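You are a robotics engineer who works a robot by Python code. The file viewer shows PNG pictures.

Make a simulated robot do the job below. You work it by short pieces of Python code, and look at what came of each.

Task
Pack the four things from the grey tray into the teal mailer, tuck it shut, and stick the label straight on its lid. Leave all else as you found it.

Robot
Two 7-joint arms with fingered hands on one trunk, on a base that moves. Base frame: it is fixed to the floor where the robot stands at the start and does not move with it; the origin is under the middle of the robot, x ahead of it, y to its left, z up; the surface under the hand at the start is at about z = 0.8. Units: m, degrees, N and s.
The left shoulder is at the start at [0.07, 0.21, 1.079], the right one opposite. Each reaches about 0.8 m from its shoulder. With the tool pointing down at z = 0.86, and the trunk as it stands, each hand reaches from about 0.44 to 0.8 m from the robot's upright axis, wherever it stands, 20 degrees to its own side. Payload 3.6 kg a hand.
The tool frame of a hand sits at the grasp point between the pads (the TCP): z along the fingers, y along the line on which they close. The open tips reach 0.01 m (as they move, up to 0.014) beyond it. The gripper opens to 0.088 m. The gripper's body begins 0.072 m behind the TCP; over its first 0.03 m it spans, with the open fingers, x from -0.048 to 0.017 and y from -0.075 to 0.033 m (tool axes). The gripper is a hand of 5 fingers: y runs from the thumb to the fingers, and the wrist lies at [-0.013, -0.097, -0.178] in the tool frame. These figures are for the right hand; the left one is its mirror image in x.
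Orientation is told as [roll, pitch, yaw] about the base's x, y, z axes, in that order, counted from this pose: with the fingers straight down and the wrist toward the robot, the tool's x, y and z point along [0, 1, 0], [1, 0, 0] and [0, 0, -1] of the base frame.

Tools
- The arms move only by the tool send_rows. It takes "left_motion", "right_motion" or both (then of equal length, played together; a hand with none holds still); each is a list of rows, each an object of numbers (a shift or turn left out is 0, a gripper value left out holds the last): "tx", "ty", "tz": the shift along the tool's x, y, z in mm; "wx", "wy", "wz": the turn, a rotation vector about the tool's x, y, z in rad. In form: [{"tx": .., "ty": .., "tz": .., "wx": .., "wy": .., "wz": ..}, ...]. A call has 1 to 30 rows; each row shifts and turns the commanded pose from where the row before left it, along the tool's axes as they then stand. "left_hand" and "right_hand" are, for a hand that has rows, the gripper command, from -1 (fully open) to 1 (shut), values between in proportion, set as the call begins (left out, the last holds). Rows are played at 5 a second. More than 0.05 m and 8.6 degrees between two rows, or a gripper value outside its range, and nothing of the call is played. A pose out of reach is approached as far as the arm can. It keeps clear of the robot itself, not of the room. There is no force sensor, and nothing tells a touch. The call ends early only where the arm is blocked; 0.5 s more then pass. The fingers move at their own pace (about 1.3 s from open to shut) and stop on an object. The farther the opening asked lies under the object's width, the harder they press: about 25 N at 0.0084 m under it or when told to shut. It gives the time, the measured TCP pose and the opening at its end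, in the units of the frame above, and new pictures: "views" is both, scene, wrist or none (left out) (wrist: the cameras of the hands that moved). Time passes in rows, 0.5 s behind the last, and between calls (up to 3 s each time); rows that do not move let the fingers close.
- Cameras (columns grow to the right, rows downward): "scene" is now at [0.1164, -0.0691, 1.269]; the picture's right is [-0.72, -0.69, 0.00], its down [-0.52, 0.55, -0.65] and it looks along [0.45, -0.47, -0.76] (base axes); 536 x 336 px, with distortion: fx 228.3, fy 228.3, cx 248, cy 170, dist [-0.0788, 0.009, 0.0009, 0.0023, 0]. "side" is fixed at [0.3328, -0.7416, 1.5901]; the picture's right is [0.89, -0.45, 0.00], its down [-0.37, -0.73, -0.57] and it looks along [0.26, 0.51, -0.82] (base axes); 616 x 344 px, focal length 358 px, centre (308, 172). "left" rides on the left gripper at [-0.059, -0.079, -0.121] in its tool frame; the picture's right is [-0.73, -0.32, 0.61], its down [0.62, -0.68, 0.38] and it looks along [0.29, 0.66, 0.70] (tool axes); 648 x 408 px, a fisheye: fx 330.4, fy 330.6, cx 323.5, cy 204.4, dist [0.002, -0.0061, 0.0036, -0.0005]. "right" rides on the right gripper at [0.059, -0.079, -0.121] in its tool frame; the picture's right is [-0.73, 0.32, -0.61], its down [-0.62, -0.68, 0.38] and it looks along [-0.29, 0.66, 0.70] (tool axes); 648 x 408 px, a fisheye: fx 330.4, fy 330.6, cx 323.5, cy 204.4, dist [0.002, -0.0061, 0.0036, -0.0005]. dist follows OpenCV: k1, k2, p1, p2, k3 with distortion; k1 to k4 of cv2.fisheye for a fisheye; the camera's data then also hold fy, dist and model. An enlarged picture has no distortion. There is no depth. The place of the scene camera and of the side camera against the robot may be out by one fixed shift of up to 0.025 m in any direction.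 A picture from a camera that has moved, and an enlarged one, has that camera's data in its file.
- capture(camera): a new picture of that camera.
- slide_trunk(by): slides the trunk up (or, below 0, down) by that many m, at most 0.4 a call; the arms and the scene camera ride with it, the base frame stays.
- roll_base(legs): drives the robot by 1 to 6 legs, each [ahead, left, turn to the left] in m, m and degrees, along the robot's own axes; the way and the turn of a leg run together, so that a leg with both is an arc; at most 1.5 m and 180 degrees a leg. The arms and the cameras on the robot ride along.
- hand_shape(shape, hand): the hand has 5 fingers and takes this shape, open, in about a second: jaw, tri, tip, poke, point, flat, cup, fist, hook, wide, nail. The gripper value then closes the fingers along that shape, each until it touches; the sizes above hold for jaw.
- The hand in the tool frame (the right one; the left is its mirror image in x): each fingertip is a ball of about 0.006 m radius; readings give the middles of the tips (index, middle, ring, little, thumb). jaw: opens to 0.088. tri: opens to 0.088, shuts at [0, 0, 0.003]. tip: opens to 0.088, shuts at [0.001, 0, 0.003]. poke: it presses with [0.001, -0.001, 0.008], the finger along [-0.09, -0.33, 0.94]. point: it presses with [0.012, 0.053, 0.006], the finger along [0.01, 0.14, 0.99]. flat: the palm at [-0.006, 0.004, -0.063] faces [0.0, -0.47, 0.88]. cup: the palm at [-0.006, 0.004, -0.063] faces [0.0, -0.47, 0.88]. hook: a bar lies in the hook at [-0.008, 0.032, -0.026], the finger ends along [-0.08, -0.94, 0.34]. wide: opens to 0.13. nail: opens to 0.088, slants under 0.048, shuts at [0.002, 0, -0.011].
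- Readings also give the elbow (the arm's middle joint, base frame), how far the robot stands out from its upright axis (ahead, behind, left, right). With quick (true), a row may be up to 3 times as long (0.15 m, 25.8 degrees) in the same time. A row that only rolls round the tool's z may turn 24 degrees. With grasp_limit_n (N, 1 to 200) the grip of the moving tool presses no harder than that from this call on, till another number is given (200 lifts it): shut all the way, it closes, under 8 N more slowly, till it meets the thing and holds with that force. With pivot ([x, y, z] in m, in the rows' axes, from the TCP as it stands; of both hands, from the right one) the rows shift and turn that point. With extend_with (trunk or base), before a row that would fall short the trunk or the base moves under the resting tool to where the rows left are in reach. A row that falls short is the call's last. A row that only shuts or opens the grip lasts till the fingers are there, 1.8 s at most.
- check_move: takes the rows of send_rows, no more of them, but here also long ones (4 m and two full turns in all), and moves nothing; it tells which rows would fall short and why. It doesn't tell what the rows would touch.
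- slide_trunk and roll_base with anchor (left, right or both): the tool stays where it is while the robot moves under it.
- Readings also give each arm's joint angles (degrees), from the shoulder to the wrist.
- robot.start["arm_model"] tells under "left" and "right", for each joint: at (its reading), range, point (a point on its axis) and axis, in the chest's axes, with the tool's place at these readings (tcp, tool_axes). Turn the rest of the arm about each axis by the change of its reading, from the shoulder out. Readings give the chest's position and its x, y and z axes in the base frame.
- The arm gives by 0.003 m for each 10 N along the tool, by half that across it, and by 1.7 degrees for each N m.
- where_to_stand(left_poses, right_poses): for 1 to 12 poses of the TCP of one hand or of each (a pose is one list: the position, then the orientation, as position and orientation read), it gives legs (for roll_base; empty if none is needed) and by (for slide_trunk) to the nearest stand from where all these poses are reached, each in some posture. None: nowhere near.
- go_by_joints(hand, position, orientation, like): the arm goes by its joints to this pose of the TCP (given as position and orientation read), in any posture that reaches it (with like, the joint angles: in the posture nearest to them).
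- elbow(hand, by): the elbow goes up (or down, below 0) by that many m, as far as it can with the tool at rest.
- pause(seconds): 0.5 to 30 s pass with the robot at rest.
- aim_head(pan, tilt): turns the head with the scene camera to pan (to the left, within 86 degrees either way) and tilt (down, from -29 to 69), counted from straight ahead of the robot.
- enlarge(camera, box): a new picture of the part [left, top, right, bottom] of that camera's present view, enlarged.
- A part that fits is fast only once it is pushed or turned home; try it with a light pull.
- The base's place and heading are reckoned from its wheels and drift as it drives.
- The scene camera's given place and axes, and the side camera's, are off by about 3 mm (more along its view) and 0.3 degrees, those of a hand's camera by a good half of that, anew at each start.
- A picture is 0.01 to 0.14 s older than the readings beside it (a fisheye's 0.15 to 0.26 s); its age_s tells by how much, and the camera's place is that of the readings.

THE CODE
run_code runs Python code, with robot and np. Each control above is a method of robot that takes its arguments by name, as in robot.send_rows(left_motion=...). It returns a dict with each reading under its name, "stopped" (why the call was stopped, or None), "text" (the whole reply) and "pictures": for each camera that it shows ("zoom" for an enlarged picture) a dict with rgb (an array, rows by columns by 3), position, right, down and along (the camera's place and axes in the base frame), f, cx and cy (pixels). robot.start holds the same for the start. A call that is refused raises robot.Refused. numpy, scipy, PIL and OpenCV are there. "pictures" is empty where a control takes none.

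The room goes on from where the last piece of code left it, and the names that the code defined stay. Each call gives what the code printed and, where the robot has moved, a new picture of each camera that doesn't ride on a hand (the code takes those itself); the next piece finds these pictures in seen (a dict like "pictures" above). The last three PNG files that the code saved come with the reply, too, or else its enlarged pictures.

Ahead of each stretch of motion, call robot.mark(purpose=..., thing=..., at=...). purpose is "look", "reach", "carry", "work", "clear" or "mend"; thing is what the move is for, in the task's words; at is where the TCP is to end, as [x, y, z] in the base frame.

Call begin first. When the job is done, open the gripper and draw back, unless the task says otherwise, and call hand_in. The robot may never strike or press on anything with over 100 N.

Request:
begin()

```text
The code runs in /workdir/runs/start0.
t: 0.0
left_position: [0.5635, -0.0741, 1.1054]
left_orientation: [0.2, 0.2, -0.1]
left_width: 0.0875
left_shape: jaw
left_fingertips: [[-0.005, 0.0494, 0.0022], [0.0089, 0.0503, 0.0031], [0.0229, 0.0504, -0.0003], [0.0364, 0.0471, -0.0158], [0.0002, -0.0498, 0.0013]]
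left_joint angles: [122.6, 2.9, -98.0, 70.9, 88.5, -80.8, 68.5]
left_elbow: [0.33, 0.2022, 1.241]
right_position: [0.3289, -0.4437, 0.9889]
right_orientation: [0.1, 0.1, 0.0]
right_width: 0.0875
right_shape: jaw
right_fingertips: [[0.0048, 0.0491, 0.0021], [-0.009, 0.0499, 0.0028], [-0.0231, 0.0499, 0.0004], [-0.0354, 0.0481, -0.0166], [0.0001, -0.0501, 0.0009]]
right_joint angles: [-64.2, 64.4, 92.2, 130.0, 88.6, -80.8, 14.6]
right_elbow: [-0.0275, -0.4984, 1.0355]
trunk travel left (down, up): [-0.615, 0.325]
robot x, y, heading: [0.0005, -0.0009, -0.2]
stands out: [0.628, 0.267, 0.269, 0.558]
chest position: [0.0012, -0.0004, 1.0795]
chest axes: [[1.0, 0.0, -0.0009], [0.0, 1.0, 0.0009], [0.0009, -0.0009, 1.0]]
head pan, tilt: [-46.2, 49.1]
at 0 s; pictures: scene, side
```

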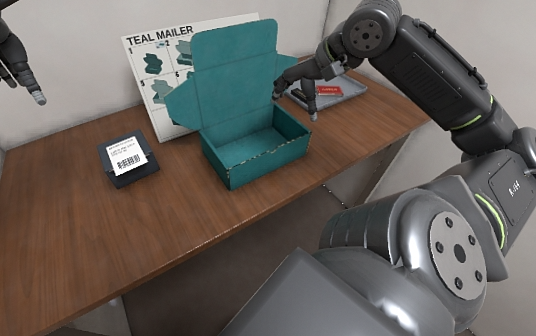

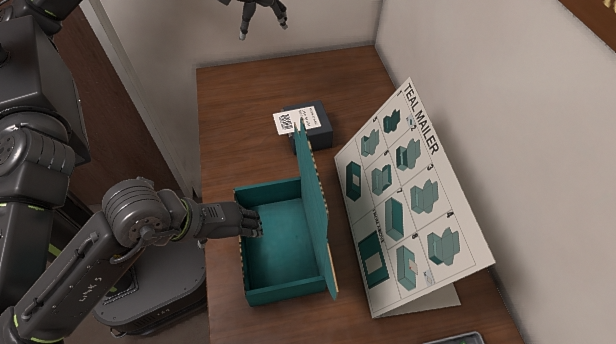

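```python
import numpy as np, cv2
from PIL import Image
print(robot.start.keys())
for k,p in robot.start['pictures'].items():
    print(k,{a:b for a,b in p.items() if a!='rgb'})
print(robot.start['arm_model'])
r=robot.enlarge(camera='side',box=[325,70,505,325])
print(r['text'])
r=robot.enlarge(camera='scene',box=[110,0,330,200])
r=robot.enlarge(camera='scene',box=[270,50,380,125])
```

```text
dict_keys(['stopped', 'text', 't', 'left_position', 'left_orientation', 'left_width', 'left_shape', 'left_fingertips', 'left_joint angles', 'left_elbow', 'right_position', 'right_orientation', 'right_width', 'right_shape', 'right_fingertips', 'right_joint angles', 'right_elbow', 'trunk travel left (down, up)', 'robot x, y, heading', 'stands out', 'chest position', 'chest axes', 'head pan, tilt', 'pictures', 'arm_model'])
scene {'position': array([ 0.1164, -0.0691,  1.269 ]), 'right': array([-0.7219, -0.692 ,  0.    ]), 'down': array([-0.5237,  0.5463, -0.6537]), 'along': array([ 0.4523, -0.4719, -0.7568]), 'f': 228.3, 'cx': 248.0, 'cy': 170.0, 'fy': 228.3, 'dist': array([-0.0788,  0.009 ,  0.0009,  0.0023,  0.    ]), 'model': 'radial', 'age_s': 0.041}
right {'position': array([ 0.2485, -0.3841,  1.1117]), 'right': array([ 0.3241, -0.7272,  0.6051]), 'down': array([-0.6819, -0.623 , -0.3833]), 'along': array([ 0.6558, -0.2884, -0.6977]), 'f': 330.4, 'cx': 323.5, 'cy': 204.4, 'fy': 330.6, 'dist': array([ 0.002 , -0.0061,  0.0036, -0.0005]), 'model': 'fisheye', 'age_s': 0.24}
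left {'position': array([ 0.4842, -0.132 ,  1.2262]), 'right': array([-0.3225, -0.7248, -0.6088]), 'down': array([-0.6822,  0.6239, -0.3813]), 'along': array([ 0.6562,  0.2923, -0.6957]), 'f': 330.4, 'cx': 323.5, 'cy': 204.4, 'fy': 330.6, 'dist': array([ 0.002 , -0.0061,  0.0036, -0.0005]), 'model': 'fisheye', 'age_s': 0.203}
side {'position': array([ 0.3328, -0.7416,  1.5901]), 'right': array([ 0.8923, -0.4515,  0.    ]), 'down': array([-0.3713, -0.7338, -0.5689]), 'along': array([ 0.2569,  0.5076, -0.8224]), 'f': 358.5, 'cx': 308.0, 'cy': 172.0, 'age_s': 0.091}
{'left': {'at': [122.61, 2.86, -98.04, 70.9, 88.52, -80.79, 68.48], 'range': [[-66.0, 170.0], [-23.0, 147.0], [-147.0, 147.0], [2.0, 144.0], [-164.0, 164.0], [-81.0, 81.0], [-172.0, 172.0]], 'point': [[0.069, 0.1433, -0.001], [0.069, 0.2113, -0.0011], [0.1464, 0.2159, 0.0485], [0.3304, 0.1979, 0.1616], [0.3883, 0.1232, 0.1858], [0.4647, -0.0587, 0.2039], [0.4978, -0.0587, 0.16]], 'axis': [[0.0, -1.0, 0.0009], [-0.5396, 0.0008, 0.8419], [-0.8408, -0.0503, -0.5389], [0.5285, 0.1389, -0.8375], [-0.3857, 0.9181, -0.0911], [-0.7424, -0.3675, -0.5603], [-0.6025, 0.0004, 0.7981]], 'slides': [False, False, False, False, False, False, False], 'tcp': [0.5618, -0.0714, 0.0261], 'tool_axes': [[-0.0003, 1.0, -0.0008], [1.0, 0.0003, 0.0009], [0.0009, -0.0008, -1.0]]}, 'right': {'at': [-64.22, 64.4, 92.16, 129.95, 88.61, -80.78, 14.57], 'range': [[-66.0, 170.0], [-23.0, 147.0], [-147.0, 147.0], [2.0, 144.0], [-164.0, 164.0], [-81.0, 81.0], [-172.0, 172.0]], 'point': [[0.069, -0.1414, -0.0007], [0.069, -0.2093, -0.0007], [0.0332, -0.2923, -0.0179], [-0.0271, -0.4986, -0.0457], [0.0591, -0.5036, -0.0002], [0.2292, -0.4544, 0.0884], [0.2623, -0.4544, 0.0445]], 'axis': [[0.0, -1.0, 0.0009], [-0.4357, 0.0008, 0.9001], [-0.3889, -0.902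, -0.1874], [-0.466, 0.0171, 0.8846], [0.8589, 0.2486, 0.4477], [0.2008, -0.9678, 0.152], [0.6025, -0.0003, -0.7981]], 'slides': [False, False, False, False, False, False, False], 'tcp': [0.3262, -0.4419, -0.0893], 'tool_axes': [[-0.0001, 1.0, -0.0005], [1.0, 0.0001, 0.0009], [0.0009, -0.0005, -1.0]]}}
1.35 times; it has an f, cx and cy of its own
at 0 s; pictures: 002_zoom.png, 003_zoom.png, 004_zoom.png
```

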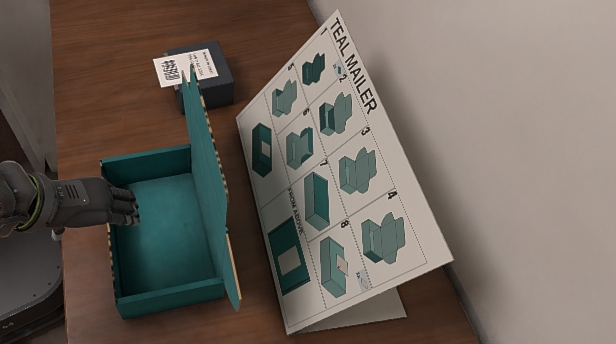

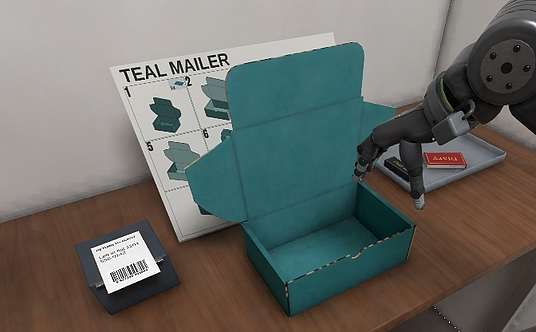

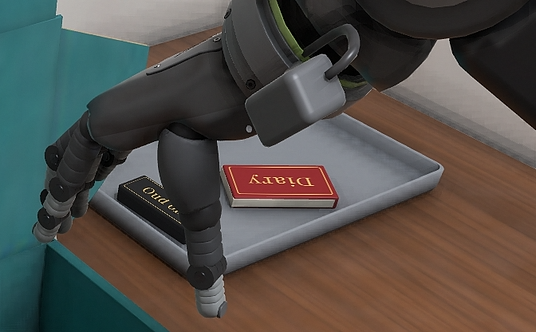

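```python
def save(p,name,scale=1):
    im=Image.fromarray(p['rgb'] if isinstance(p,dict) else p)
    if scale!=1: im=im.resize((int(im.width*scale),int(im.height*scale)),Image.LANCZOS)
    im.save(name)
S0=robot.start['pictures']
# mosaic of the sheet, high zoom, rectified
tiles=[]
for b in ([330,75,440,140],[330,120,440,185],[335,165,460,235],[345,205,500,290],[345,250,470,325]):
    r=robot.enlarge(camera='side',box=b); tiles.append(r['pictures']['zoom']); print(r['text'], {a:c for a,c in tiles[-1].items() if a!='rgb'})
save(S0['right'],'r0.png',1.5); save(S0['left'],'l0.png',1.5)
```

```text
5.29 times; it has an f, cx and cy of its own {'position': array([ 0.3328, -0.7416,  1.5901]), 'right': array([ 0.8923, -0.4515,  0.    ]), 'down': array([-0.3713, -0.7338, -0.5689]), 'along': array([ 0.2569,  0.5076, -0.8224]), 'f': 1897.3, 'cx': -99.5, 'cy': 513.4, 'age_s': 0.091}
5.29 times; it has an f, cx and cy of its own {'position': array([ 0.3328, -0.7416,  1.5901]), 'right': array([ 0.8923, -0.4515,  0.    ]), 'down': array([-0.3713, -0.7338, -0.5689]), 'along': array([ 0.2569,  0.5076, -0.8224]), 'f': 1897.3, 'cx': -99.5, 'cy': 275.2, 'age_s': 0.091}
4.91 times; it has an f, cx and cy of its own {'position': array([ 0.3328, -0.7416,  1.5901]), 'right': array([ 0.8923, -0.4515,  0.    ]), 'down': array([-0.3713, -0.7338, -0.5689]), 'along': array([ 0.2569,  0.5076, -0.8224]), 'f': 1761.8, 'cx': -131.8, 'cy': 34.4, 'age_s': 0.091}
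3.97 times; it has an f, cx and cy of its own {'position': array([ 0.3328, -0.7416,  1.5901]), 'right': array([ 0.8923, -0.4515,  0.    ]), 'down': array([-0.3713, -0.7338, -0.5689]), 'along': array([ 0.2569,  0.5076, -0.8224]), 'f': 1424.7, 'cx': -147.0, 'cy': -128.1, 'age_s': 0.091}
4.59 times; it has an f, cx and cy of its own {'position': array([ 0.3328, -0.7416,  1.5901]), 'right': array([ 0.8923, -0.4515,  0.    ]), 'down': array([-0.3713, -0.7338, -0.5689]), 'along': array([ 0.2569,  0.5076, -0.8224]), 'f': 1644.3, 'cx': -148.4, 'cy': -357.8, 'age_s': 0.091}
at 0 s; pictures: r0.png, l0.png
```

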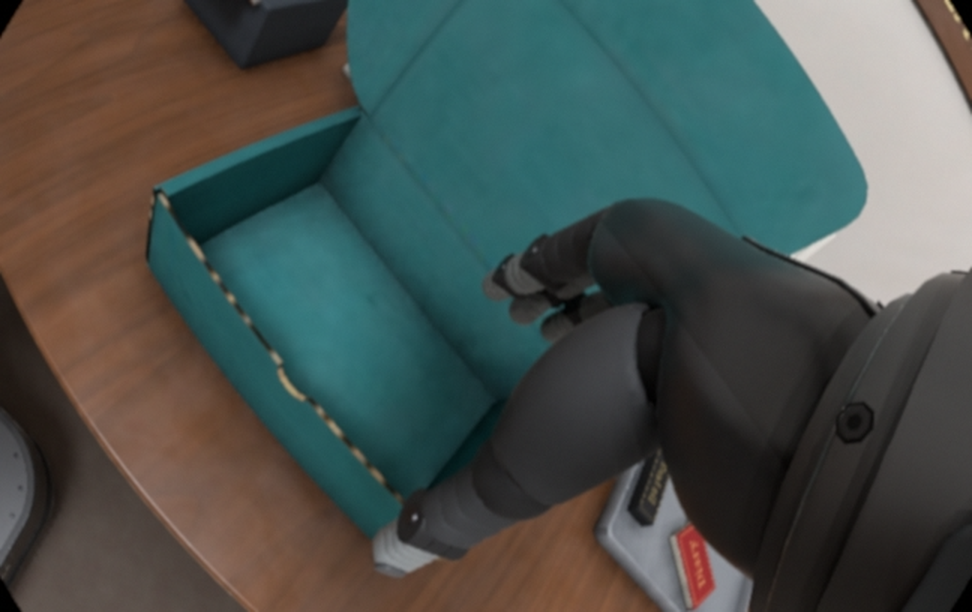

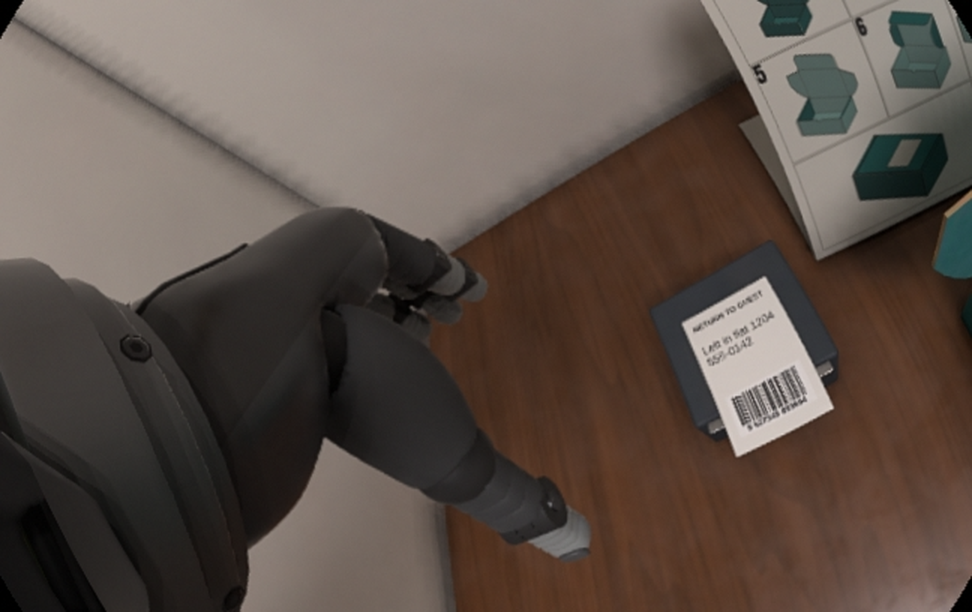

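```python
src=np.float32([[410.5,76.5],[495.5,263],[371,318],[334.5,157]])
W,H=1500,1100
dst=np.float32([[0,0],[W,0],[W,H],[0,H]])
Hm=cv2.getPerspectiveTransform(dst,src)
uu,vv=np.meshgrid(np.arange(W),np.arange(H))
P=np.stack([uu,vv,np.ones_like(uu)],-1)@Hm.T
px=P[...,0]/P[...,2]; py=P[...,1]/P[...,2]
out=np.zeros((H,W,3),np.uint8)
for t in tiles[::-1]:
    mx=((px-308)/358.5*t['f']+t['cx']).astype(np.float32); my=((py-172)/358.5*t['f']+t['cy']).astype(np.float32)
    im=cv2.remap(t['rgb'],mx,my,cv2.INTER_CUBIC)
    m=(mx>1)&(mx<t['rgb'].shape[1]-2)&(my>1)&(my<t['rgb'].shape[0]-2)
    out[m]=im[m]
Image.fromarray(out).save('sheet.png')
```

```text
at 0 s; pictures: sheet.png
```

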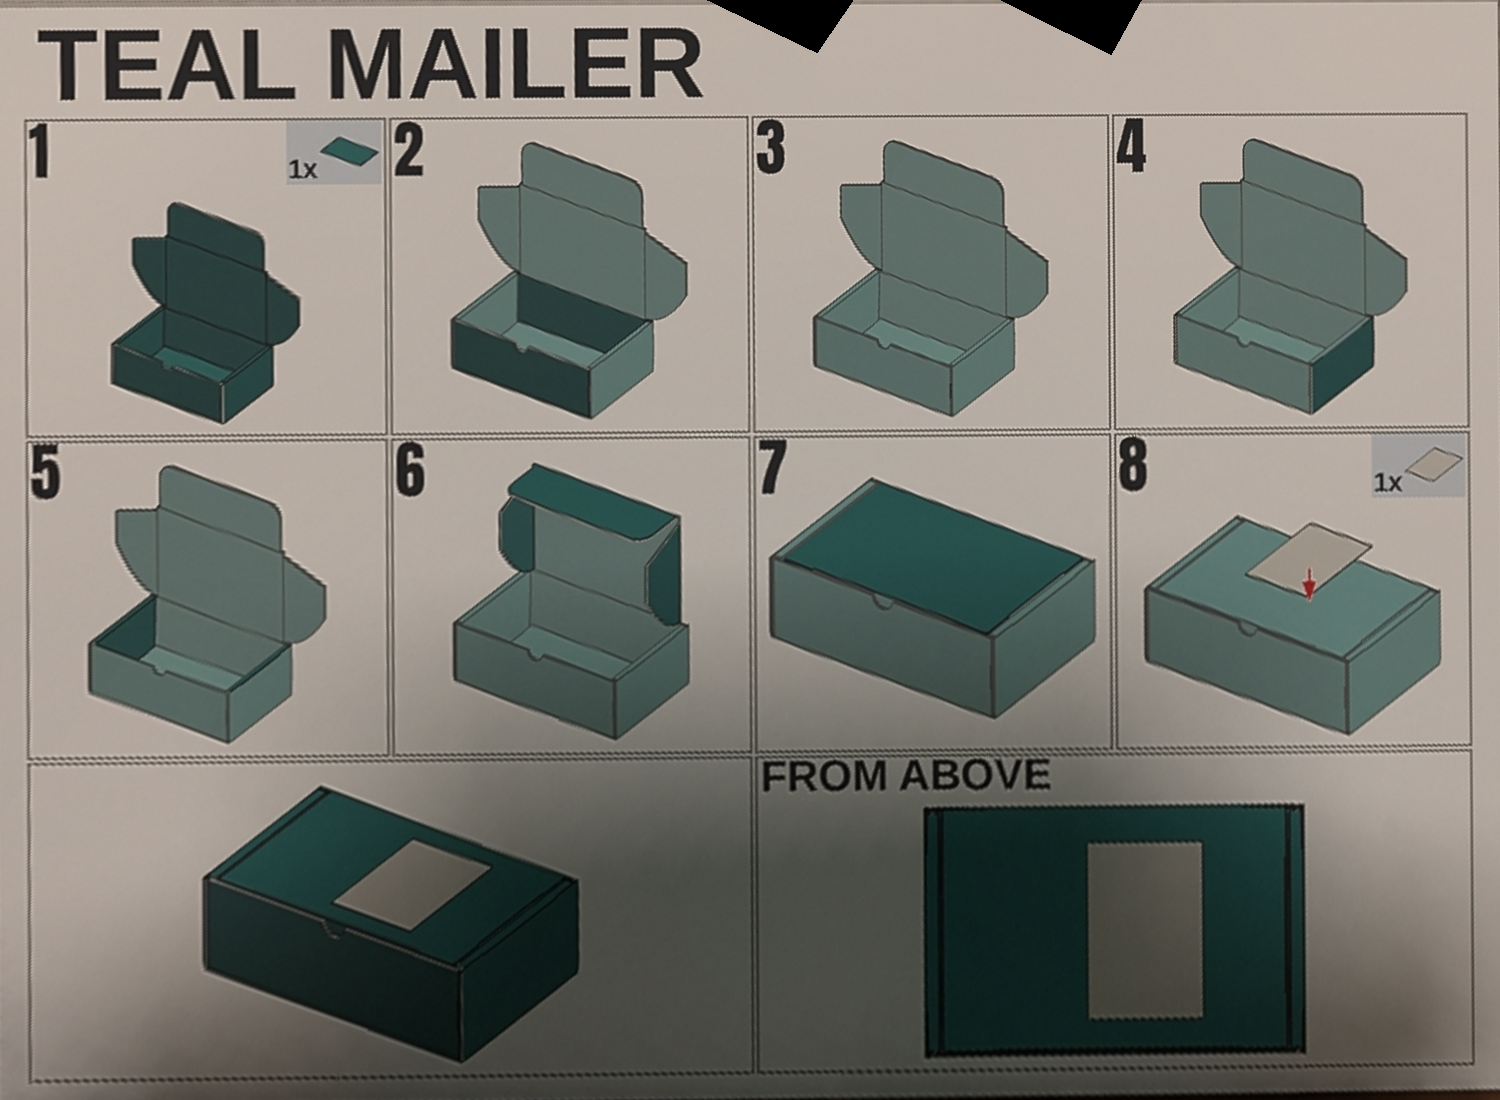

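```python
from scipy.spatial.transform import Rotation as Rot
from scipy.optimize import least_squares
np.set_printoptions(precision=4,suppress=True,linewidth=150)
def ray(p,u,v):
    f=p['f']; fy=p.get('fy',f)
    K=np.array([[f,0,p['cx']],[0,fy,p['cy']],[0,0,1.]])
    pt=np.array([[[u,v]]],float)
    if p.get('model')=='fisheye':
        x,y=cv2.fisheye.undistortPoints(pt,K,np.array(p['dist'],float))[0,0]
    elif p.get('model')=='radial':
        x,y=cv2.undistortPointsIter(pt,K,np.array(p['dist'],float),None,None,(3,100,1e-9))[0,0]
    else:
        x,y=(u-p['cx'])/f,(v-p['cy'])/fy
    d=x*np.array(p['right'])+y*np.array(p['down'])+np.array(p['along'])
    return np.array(p['position'],float),d/np.linalg.norm(d)
def proj(p,X):
    X=np.atleast_2d(np.array(X,float))-np.array(p['position'])
    c=np.stack([X@np.array(p['right']),X@np.array(p['down']),X@np.array(p['along'])],-1)
    f=p['f']; fy=p.get('fy',f)
    if p.get('model')=='fisheye':
        r=np.hypot(c[:,0],c[:,1]); th=np.arctan2(r,c[:,2]); k=p['dist']
        td=th*(1+k[0]*th**2+k[1]*th**4+k[2]*th**6+k[3]*th**8)
        x=c[:,0]/np.maximum(r,1e-9)*td; y=c[:,1]/np.maximum(r,1e-9)*td
    else:
        x=c[:,0]/c[:,2]; y=c[:,1]/c[:,2]
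        if p.get('model')=='radial':
            k1,k2,p1,p2,k3=p['dist']; r2=x*x+y*y; s=1+k1*r2+k2*r2*r2+k3*r2**3
            x,y=x*s+2*p1*x*y+p2*(r2+2*x*x), y*s+p1*(r2+2*y*y)+2*p2*x*y
    return np.stack([x*f+p['cx'],y*fy+p['cy']],-1)
def onz(p,u,v,z):
    o,d=ray(p,u,v); return o+d*(z-o[2])/d[2]
def tri(*obs):
    A=np.zeros((3,3)); b=np.zeros(3); R=[]
    for p,u,v in obs:
        o,d=ray(p,u,v); M=np.eye(3)-np.outer(d,d); A+=M; b+=M@o; R.append((o,M))
    X=np.linalg.solve(A,b)
    return X,[round(float(np.linalg.norm(M@(X-o))),4) for o,M in R]
def grid(p,name,scale=2,step=50,box=None):
    im=p['rgb']
    x0,y0=0,0
    if box: x0,y0=box[0],box[1]; im=im[box[1]:box[3],box[0]:box[2]]
    im=cv2.resize(im,None,fx=scale,fy=scale,interpolation=cv2.INTER_CUBIC)
    im=np.ascontiguousarray(im)
    h,w=im.shape[:2]
    for x in range((x0//step+1)*step,x0+int(w/scale),step):
        X=int((x-x0+.5)*scale); cv2.line(im,(X,0),(X,8),(255,255,0),1); cv2.putText(im,str(x),(X+2,18),0,.4,(255,255,0),1)
        for y in range((y0//step+1)*step,y0+int(h/scale),step):
            cv2.circle(im,(X,int((y-y0+.5)*scale)),1,(255,255,0),-1)
    for y in range((y0//step+1)*step,y0+int(h/scale),step):
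        Y=int((y-y0+.5)*scale); cv2.line(im,(0,Y),(8,Y),(255,255,0),1); cv2.putText(im,str(y),(10,Y+4),0,.4,(255,255,0),1)
    Image.fromarray(im).save(name)
def zoom(cam,box): return robot.enlarge(camera=cam,box=box)['pictures']['zoom']
Zs=zoom('scene',[150,10,330,200]); Zd=zoom('side',[200,110,370,315]); Zr=robot.capture(camera='right')['pictures']['right']
print(Zs['rgb'].shape,Zd['rgb'].shape)
save(Zs,'a.png',2.5);save(Zd,'b.png',2.5);save(Zr,'c.png',2.5)
```

```text
(332, 536, 3) (344, 616, 3)
at 0 s; pictures: a.png, b.png, c.png
```

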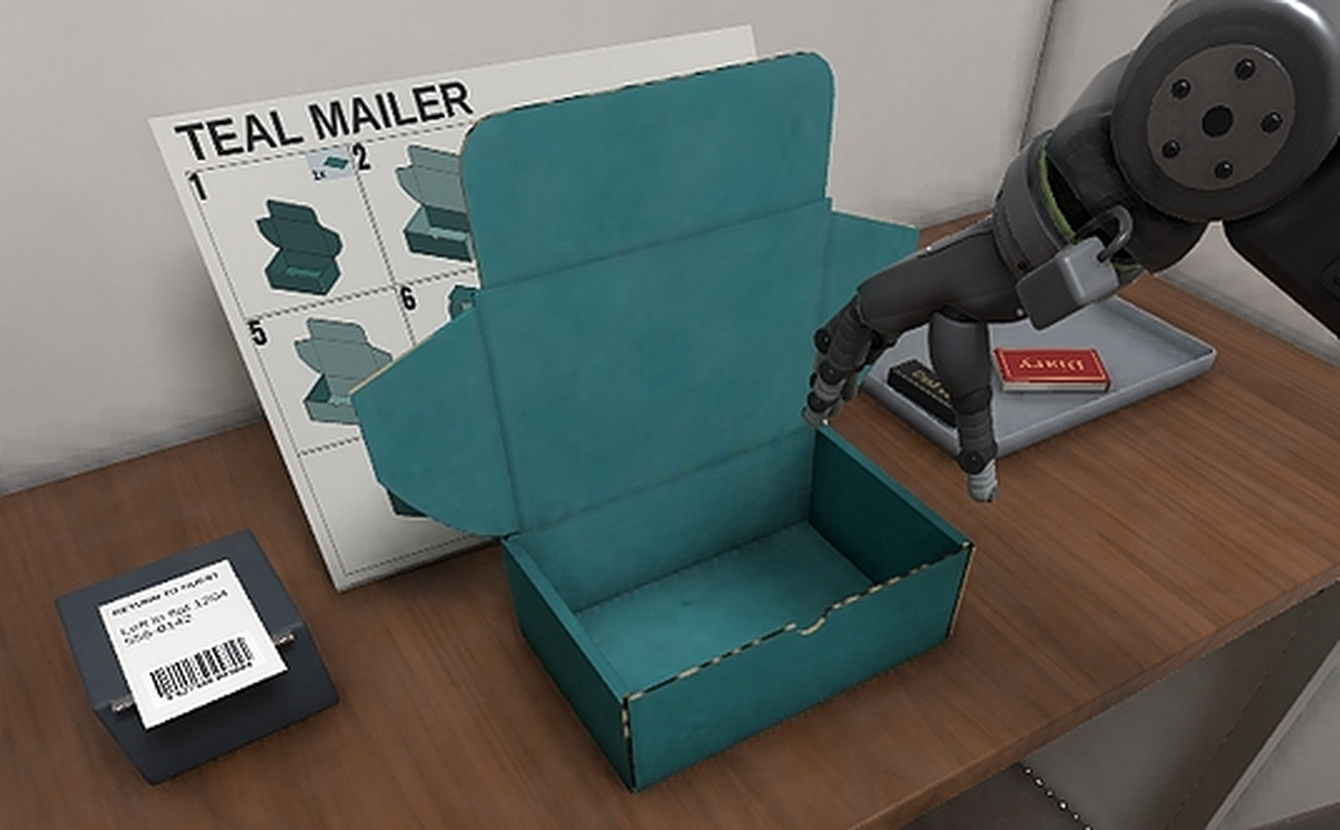

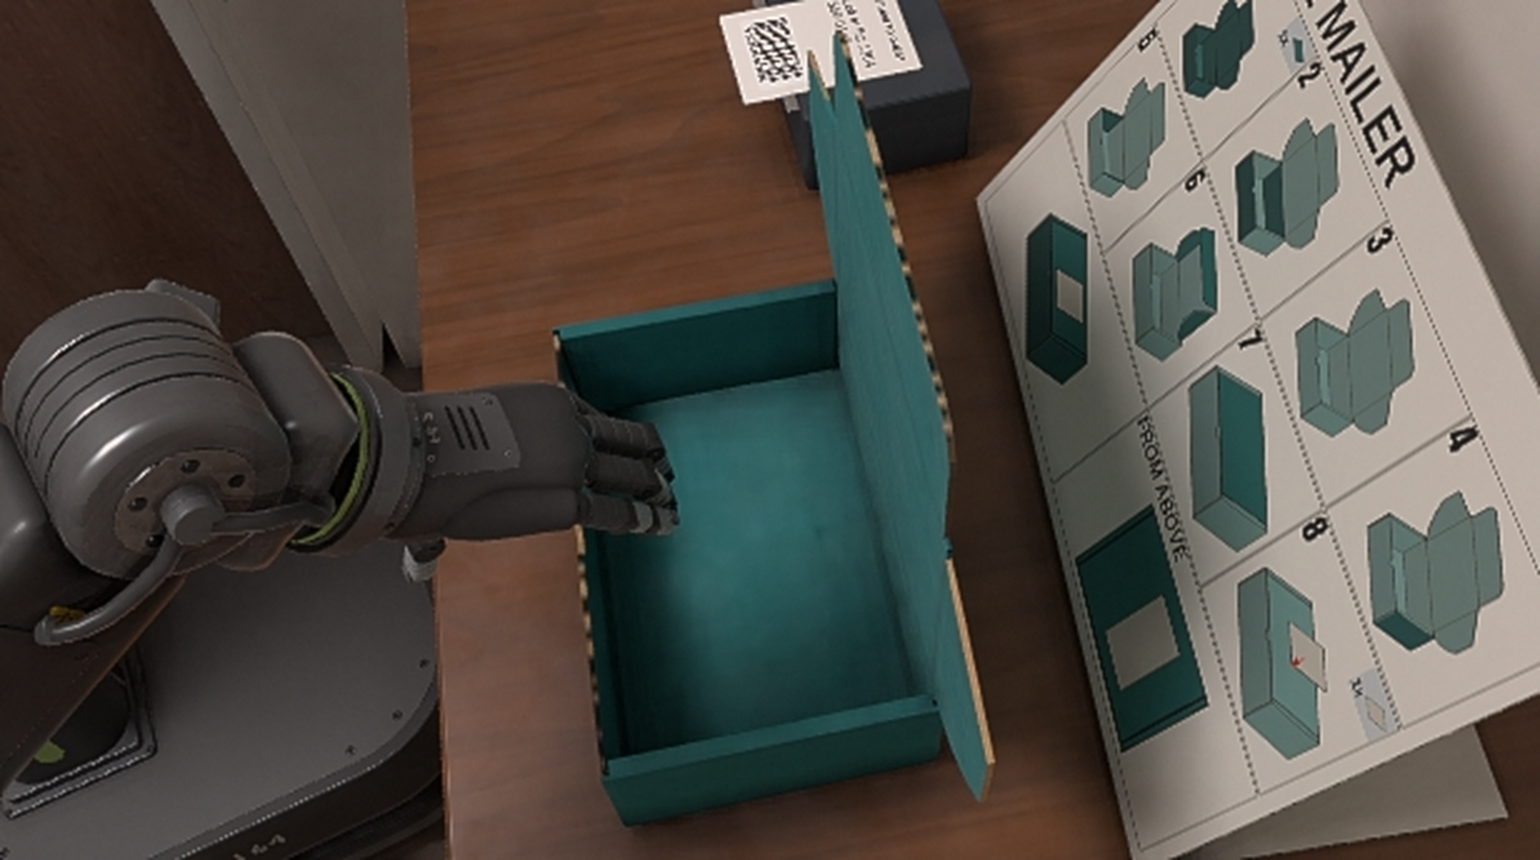

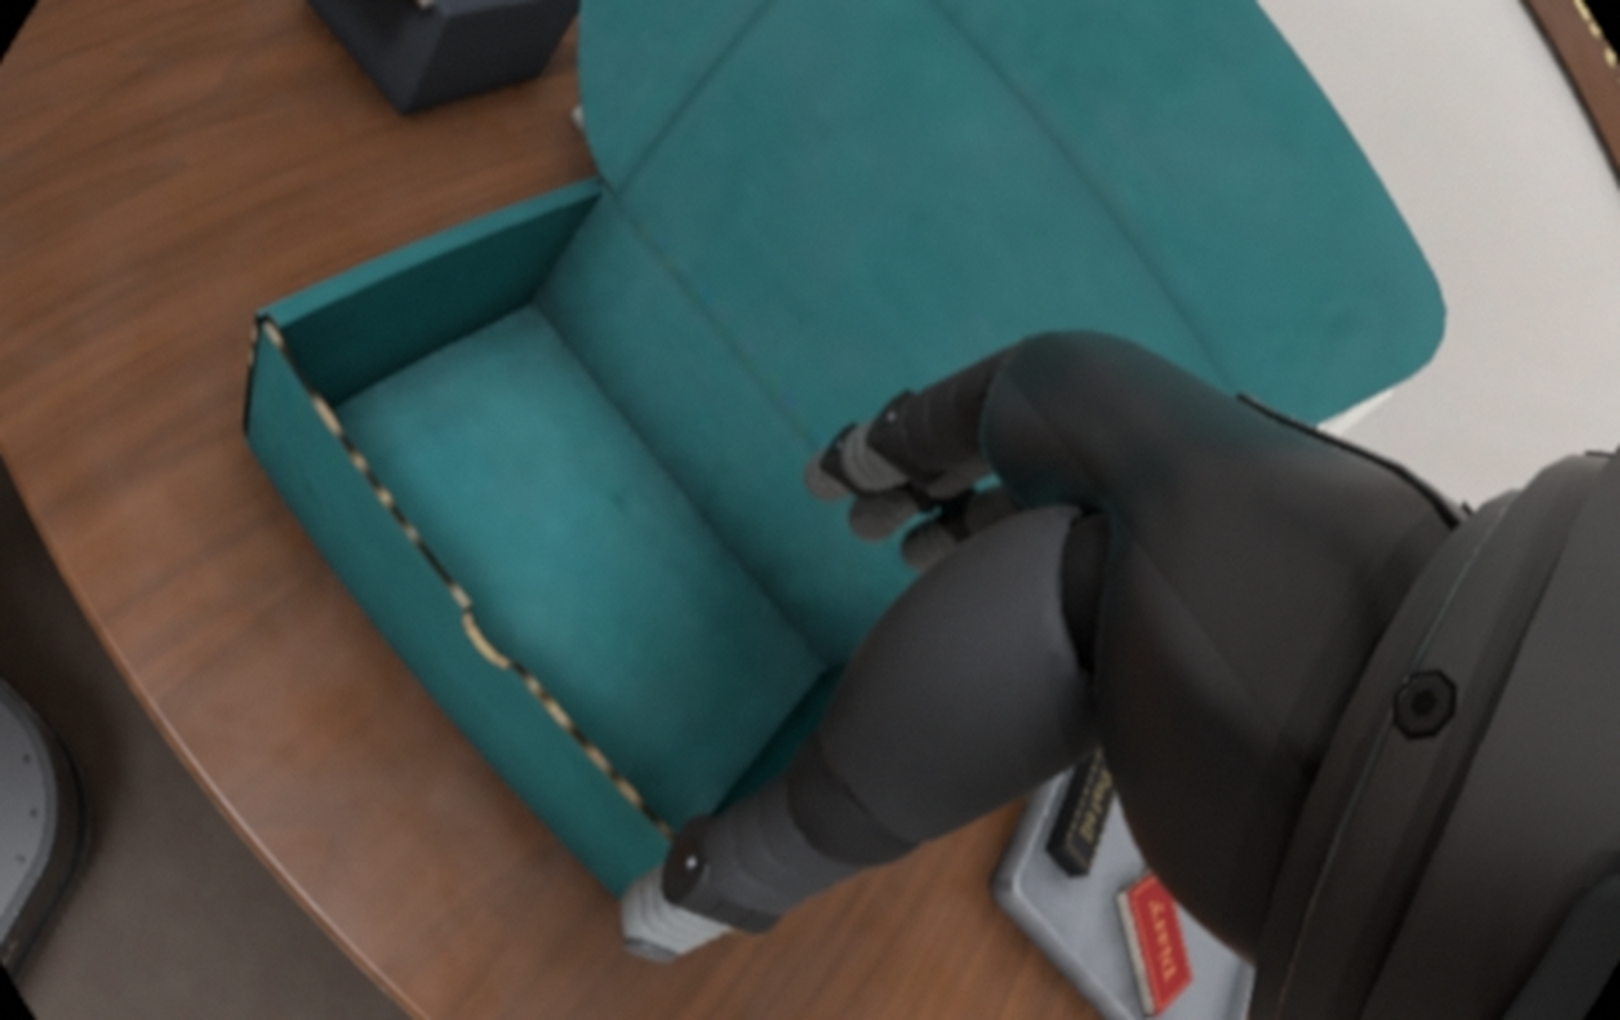

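```python
def c(U,V,s=2.5): return ((U+.5)/s-.5,(V+.5)/s-.5)
L0=S0['left']
obs={
'A':[(Zs,*c(624,699)),(Zd,*c(555,331)),(Zr,*c(259,315))],
'B':[(Zs,*c(634,792)),(Zr,*c(246,432))],
'C':[(Zs,*c(974,545)),(Zd,*c(603,774))],
'D':[(Zs,*c(950,639)),(Zd,*c(626,826))],
'E':[(Zs,*c(503,541)),(Zd,*c(832,281)),(Zr,*c(598,177))],
'F':[(Zd,*c(838,369)),(Zr,*c(533,302))],
'G':[(Zs,*c(808,520)),(Zr,*c(826,668))],
'lTL':[(Zs,*c(99,605)),(L0,*c(682,323,1.5))],
'lTR':[(Zs,*c(228,560)),(L0,*c(765,277,1.5)),(Zd,*c(921,68))],
'lBR':[(Zs,*c(287,668)),(L0,*c(833,407,1.5)),(Zd,*c(745,104))],
'lBL':[(Zs,*c(146,729)),(L0,*c(738,456,1.5)),(Zd,*c(720,15))],
'sh':[(Zs,*c(336,591)),(L0,*c(817,260,1.5)),(Zd,*c(977,200))],
'dFR':[(Zs,*c(340,702)),(Zr,*c(405,114)),(Zd,*c(808,188))][:0]+[(Zs,*c(340,702)),(Zd,*c(808,188))],
'wLtip':[(Zs,*c(350,394)),(Zd,*c(810,50))],
'wRtip':[(Zs,*c(918,229)),(Zd,*c(992,762))],
'diary':[(Zs,*c(1110,381)),(Zr,*c(1158,1010))][:0]+[(Zs,*c(1003,381)),(Zr,*c(1127,890))],
}
for k,o in obs.items(): print(k,*tri(*o))
def shifted(p,s):
    q=dict(p); q['position']=np.array(p['position'])+s; return q
keys=[k for k in obs if k not in('diary',)]
def res(x):
    out=[]
    for i,k in enumerate(keys):
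        X=x[6+3*i:9+3*i]
        for p,u,v in obs[k]:
            q=shifted(p,x[:3]) if p is Zs else shifted(p,x[3:6]) if p is Zd else p
            o,d=ray(q,u,v); e=(X-o)-d*((X-o)@d); out+=list(e)
    return np.array(out)
x0=np.concatenate([np.zeros(6)]+[tri(*obs[k])[0] for k in keys])
s=least_squares(res,x0); print(s.x[:6],np.abs(s.fun).max(),np.sqrt((s.fun**2).mean()))
for i,k in enumerate(keys): print(k,s.x[6+3*i:9+3*i])
```

```text
A [ 0.3767 -0.2782  0.8875] [0.0025, 0.0049, 0.0068]
B [ 0.3796 -0.2802  0.7972] [0.0021, 0.0021]
C [ 0.3138 -0.5108  0.892 ] [0.0008, 0.0008]
D [ 0.313  -0.5124  0.809 ] [0.0004, 0.0004]
E [ 0.5287 -0.3171  0.8882] [0.0029, 0.0047, 0.0069]
F [ 0.5221 -0.3284  0.8109] [0.0051, 0.0051]
G [ 0.4777 -0.5641  0.7892] [0.0026, 0.0026]
lTL [ 0.6639 -0.1218  0.8805] [0.0066, 0.0066]
lTR [ 0.6464 -0.1933  0.8847] [0.0056, 0.0064, 0.0031]
lBR [ 0.5379 -0.171   0.8847] [0.0057, 0.0069, 0.0026]
lBL [ 0.5527 -0.0978  0.8845] [0.0071, 0.0092, 0.0047]
sh [ 0.6581 -0.2532  0.8129] [0.0064, 0.0069, 0.0025]
dFR [ 0.5668 -0.1919  0.8086] [0.002, 0.002]
wLtip [ 0.546  -0.2537  1.0111] [0.0014, 0.0014]
wRtip [ 0.4516 -0.6123  1.0106] [0.0002, 0.0002]
diary [ 0.4868 -0.8761  0.7771] [0.0043, 0.0043]
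[-0.0025 -0.0119 -0.0002 -0.0025 -0.0118 -0.0038] 0.002583180011124439 0.0006386638842991473
A [ 0.3734 -0.2871  0.8899]
B [ 0.3714 -0.2856  0.8117]
C [ 0.3116 -0.5236  0.8912]
D [ 0.3107 -0.5251  0.8081]
E [ 0.5249 -0.3253  0.8892]
F [ 0.5238 -0.3321  0.8032]
G [ 0.4568 -0.5488  0.8161]
lTL [ 0.6628 -0.1278  0.8805]
lTR [ 0.6478 -0.201   0.8789]
lBR [ 0.5382 -0.1785  0.8787]
lBL [ 0.553  -0.1046  0.8793]
sh [ 0.6596 -0.2615  0.8063]
dFR [ 0.5644 -0.2045  0.8071]
wLtip [ 0.5435 -0.2665  1.0097]
wRtip [ 0.4488 -0.6247  1.0102]
at 0 s; pictures: none, as the robot has not moved
```

```python
SH=np.array([-0.0025,-0.0119,-0.002])
def fx(p): return shifted(p,SH)
def topview(p,z,x0,x1,y0,y1,ppm,name=None,step=0.1):
    # picture up = +x, picture left = +y
    xs=np.arange(x1,x0,-1/ppm); ys=np.arange(y1,y0,-1/ppm)
    Y,X=np.meshgrid(ys,xs)
    P=np.stack([X.ravel(),Y.ravel(),np.full(X.size,z)],-1)
    uv=proj(p,P); front=((P-p['position'])@np.array(p['along']))
    ang=front/np.linalg.norm(P-p['position'],axis=1)
    uv[ang<(0.1 if p.get('model')=='fisheye' else 0.45)]=-10
    im=cv2.remap(p['rgb'],uv[:,0].reshape(X.shape).astype(np.float32),uv[:,1].reshape(X.shape).astype(np.float32),cv2.INTER_CUBIC)
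    if step:
      for x in np.arange(np.ceil(x0/step)*step,x1,step):
        r=int(round((x1-x)*ppm)); cv2.putText(im,'%.2f'%x,(2,r+4),0,.4,(255,255,0),1)
        for y in np.arange(np.ceil(y0/step)*step,y1,step):
            cc=int(round((y1-y)*ppm)); cv2.drawMarker(im,(cc,r),(255,255,0),cv2.MARKER_CROSS,5)
      for y in np.arange(np.ceil(y0/step)*step,y1,step):
        cc=int(round((y1-y)*ppm)); cv2.putText(im,'%.2f'%y,(cc-18,12),0,.4,(255,255,0),1)
    if name: Image.fromarray(im).save(name)
    return im
topview(fx(S0['scene']),0.807,-0.2,1.1,-1.4,0.5,700,'a.png')
topview(fx(S0['side']),0.807,-0.2,1.1,-1.4,0.5,700,'b.png')
topview(fx(S0['side']),0.0,-0.5,1.1,-1.0,0.9,600,'c.png');
```

```text
at 0 s; pictures: a.png, b.png, c.png
```

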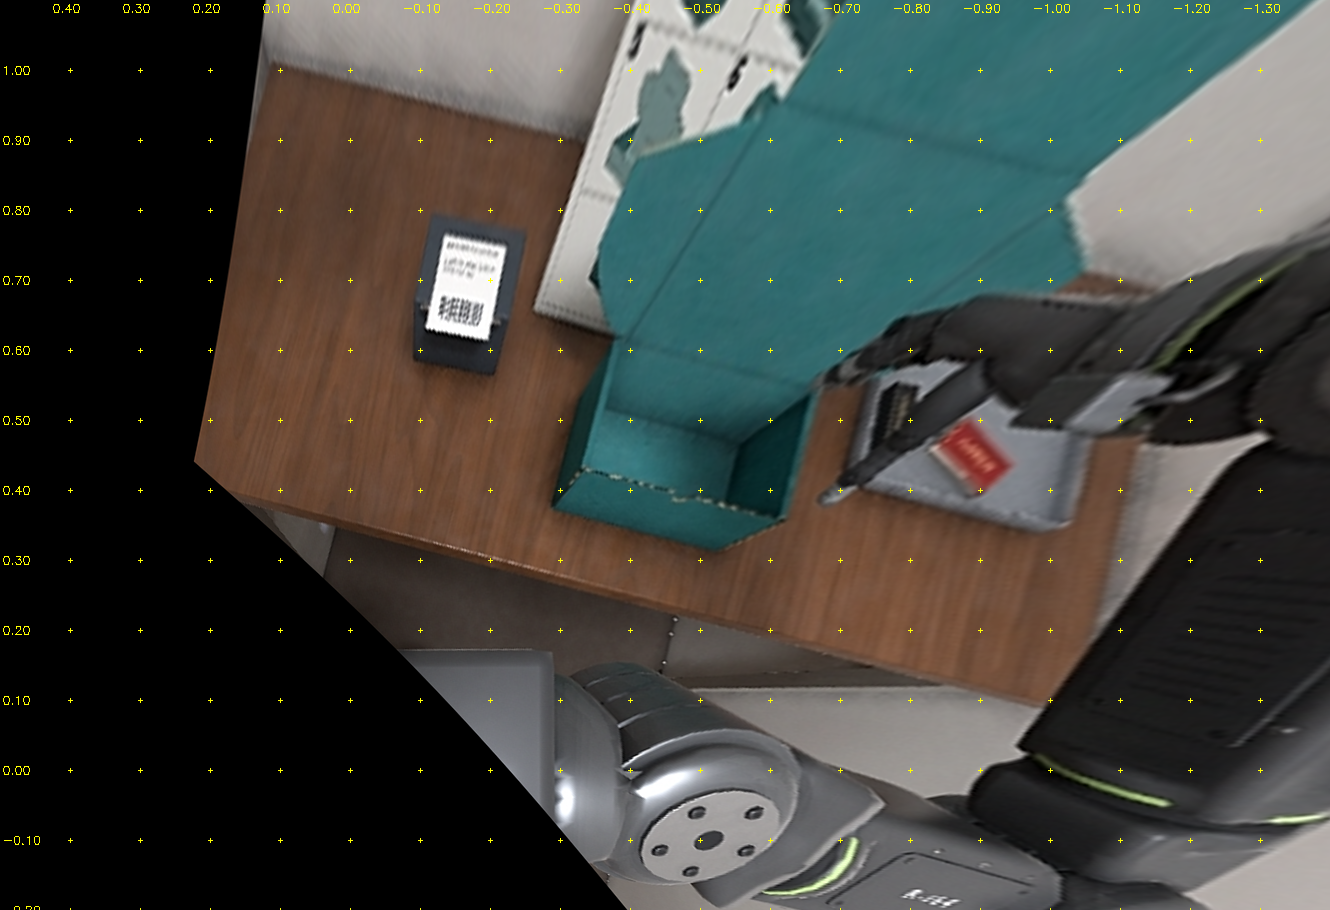

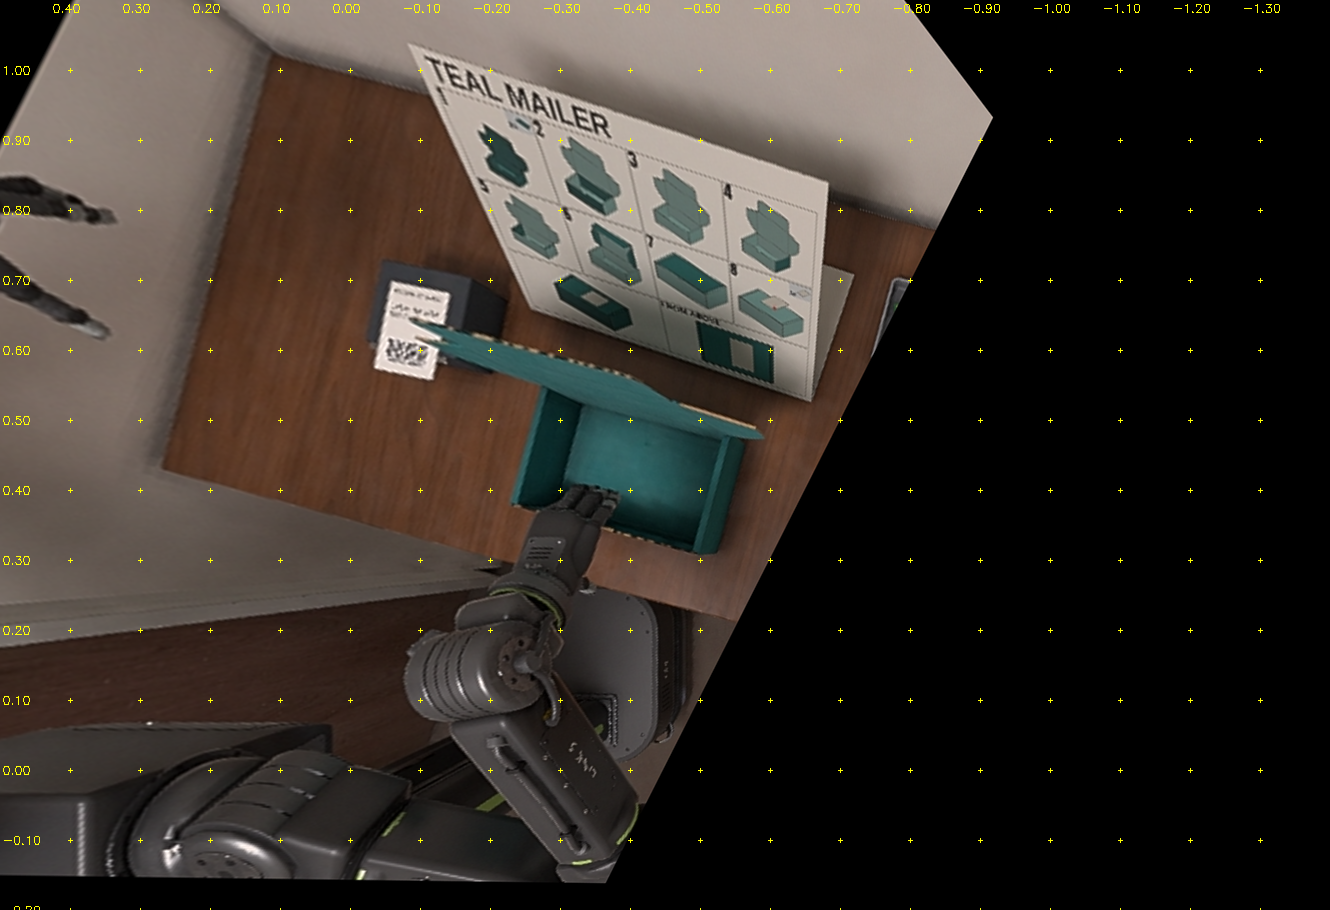

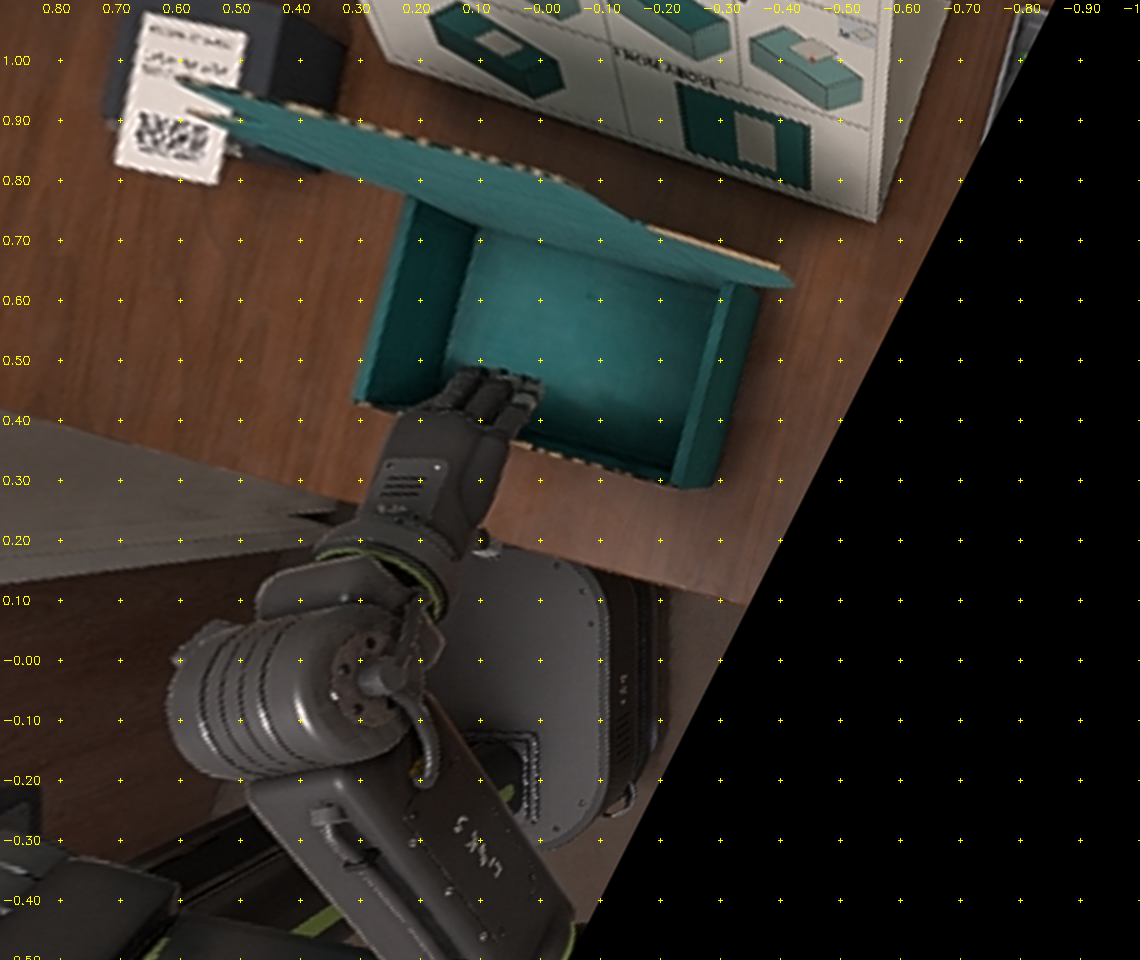

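```python
AM=robot.start['arm_model']
R0=np.array([[0,1,0],[1,0,0],[0,0,-1.]]).T   # columns: tool axes
def Rrpy(o): return Rot.from_euler('xyz',o,degrees=True).as_matrix()@R0
def rpy(R): return Rot.from_matrix(R@R0.T).as_euler('xyz',degrees=True)
def fk(h,q):
    m=AM[h]; R=np.eye(3); t=np.zeros(3); pts=[]
    for i in range(7):
        a=np.array(m['axis'][i]); a=a/np.linalg.norm(a); p=np.array(m['point'][i])
        pts.append(R@p+t)
        Ri=Rot.from_rotvec(a*np.radians(q[i]-m['at'][i])).as_matrix()
        t=R@(p-Ri@p)+t; R=R@Ri
    return R@np.array(m['tcp'])+t, R@np.array(m['tool_axes']).T, np.array(pts)
def ik(h,p,R,q0=None,n=1,w=0.0005):
    m=AM[h]; lo,hi=np.array(m['range']).T; best=[]
    rng=np.random.default_rng(0)
    for k in range(n):
        qs=np.array(q0,float) if (q0 is not None and k==0) else rng.uniform(lo+5,hi-5)
        qs=np.clip(qs,lo+.01,hi-.01)
        def f(q):
            P,Q,_=fk(h,q); return np.concatenate([(P-p)*10,Rot.from_matrix(Q@R.T).as_rotvec(),w*np.radians(q-qs)])
        s=least_squares(f,qs,bounds=(lo,hi),x_scale=30,max_nfev=60)
        best.append((np.linalg.norm(s.fun[:6]),s.x))
    return best
for h in ('left','right'):
    P,Q,pts=fk(h,AM[h]['at']); print(pts, np.linalg.norm(pts[3]-pts[1]),np.linalg.norm(pts[5]-pts[3]), Q.T@(pts[5]-P), Q.T@(pts[6]-P))
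YAW=np.radians(-15.0)
RD=Rot.from_euler('z',YAW).as_matrix()
def D2B(p): return RD@np.array(p,float)
def B2D(p): return np.array(p,float)@RD
for i,k in enumerate(keys): print(k,B2D(s.x[6+3*i:9+3*i]))
z1=zoom('side',[410,300,510,344]); save(z1,'a.png',2)
z2=zoom('right',[380,280,530,408]); save(z2,'b.png',2)
z3=zoom('left',[410,140,590,320]); save(z3,'c.png',2)
```

```text
[[ 0.069   0.1433 -0.001 ]
 [ 0.069   0.2113 -0.0011]
 [ 0.1464  0.2159  0.0485]
 [ 0.3304  0.1979  0.1616]
 [ 0.3883  0.1232  0.1858]
 [ 0.4647 -0.0587  0.2039]
 [ 0.4978 -0.0587  0.16  ]] 0.3081895682854953 0.2926932523991627 [ 0.0126 -0.0969 -0.1779] [ 0.0126 -0.0639 -0.134 ]
[[ 0.069  -0.1414 -0.0007]
 [ 0.069  -0.2093 -0.0007]
 [ 0.0332 -0.2923 -0.0179]
 [-0.0271 -0.4986 -0.0457]
 [ 0.0591 -0.5036 -0.0002]
 [ 0.2292 -0.4544  0.0884]
 [ 0.2623 -0.4544  0.0445]] 0.30814720508224636 0.2926194456969666 [-0.0126 -0.0968 -0.1778] [-0.0126 -0.0638 -0.1339]
A [ 0.435  -0.1807  0.8899]
B [ 0.4327 -0.1798  0.8117]
C [ 0.4365 -0.4251  0.8912]
D [ 0.436  -0.4267  0.8081]
E [ 0.5912 -0.1784  0.8892]
F [ 0.5919 -0.1852  0.8032]
G [ 0.5833 -0.4119  0.8161]
lTL [0.6733 0.0481 0.8805]
lTR [ 0.6778 -0.0264  0.8789]
lBR [ 0.5661 -0.0331  0.8787]
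lBL [0.5612 0.0421 0.8793]
sh [ 0.7048 -0.0819  0.8063]
dFR [ 0.5981 -0.0515  0.8071]
wLtip [ 0.594  -0.1167  1.0097]
wRtip [ 0.5952 -0.4873  1.0102]
at 0 s; pictures: a.png, b.png, c.png
```

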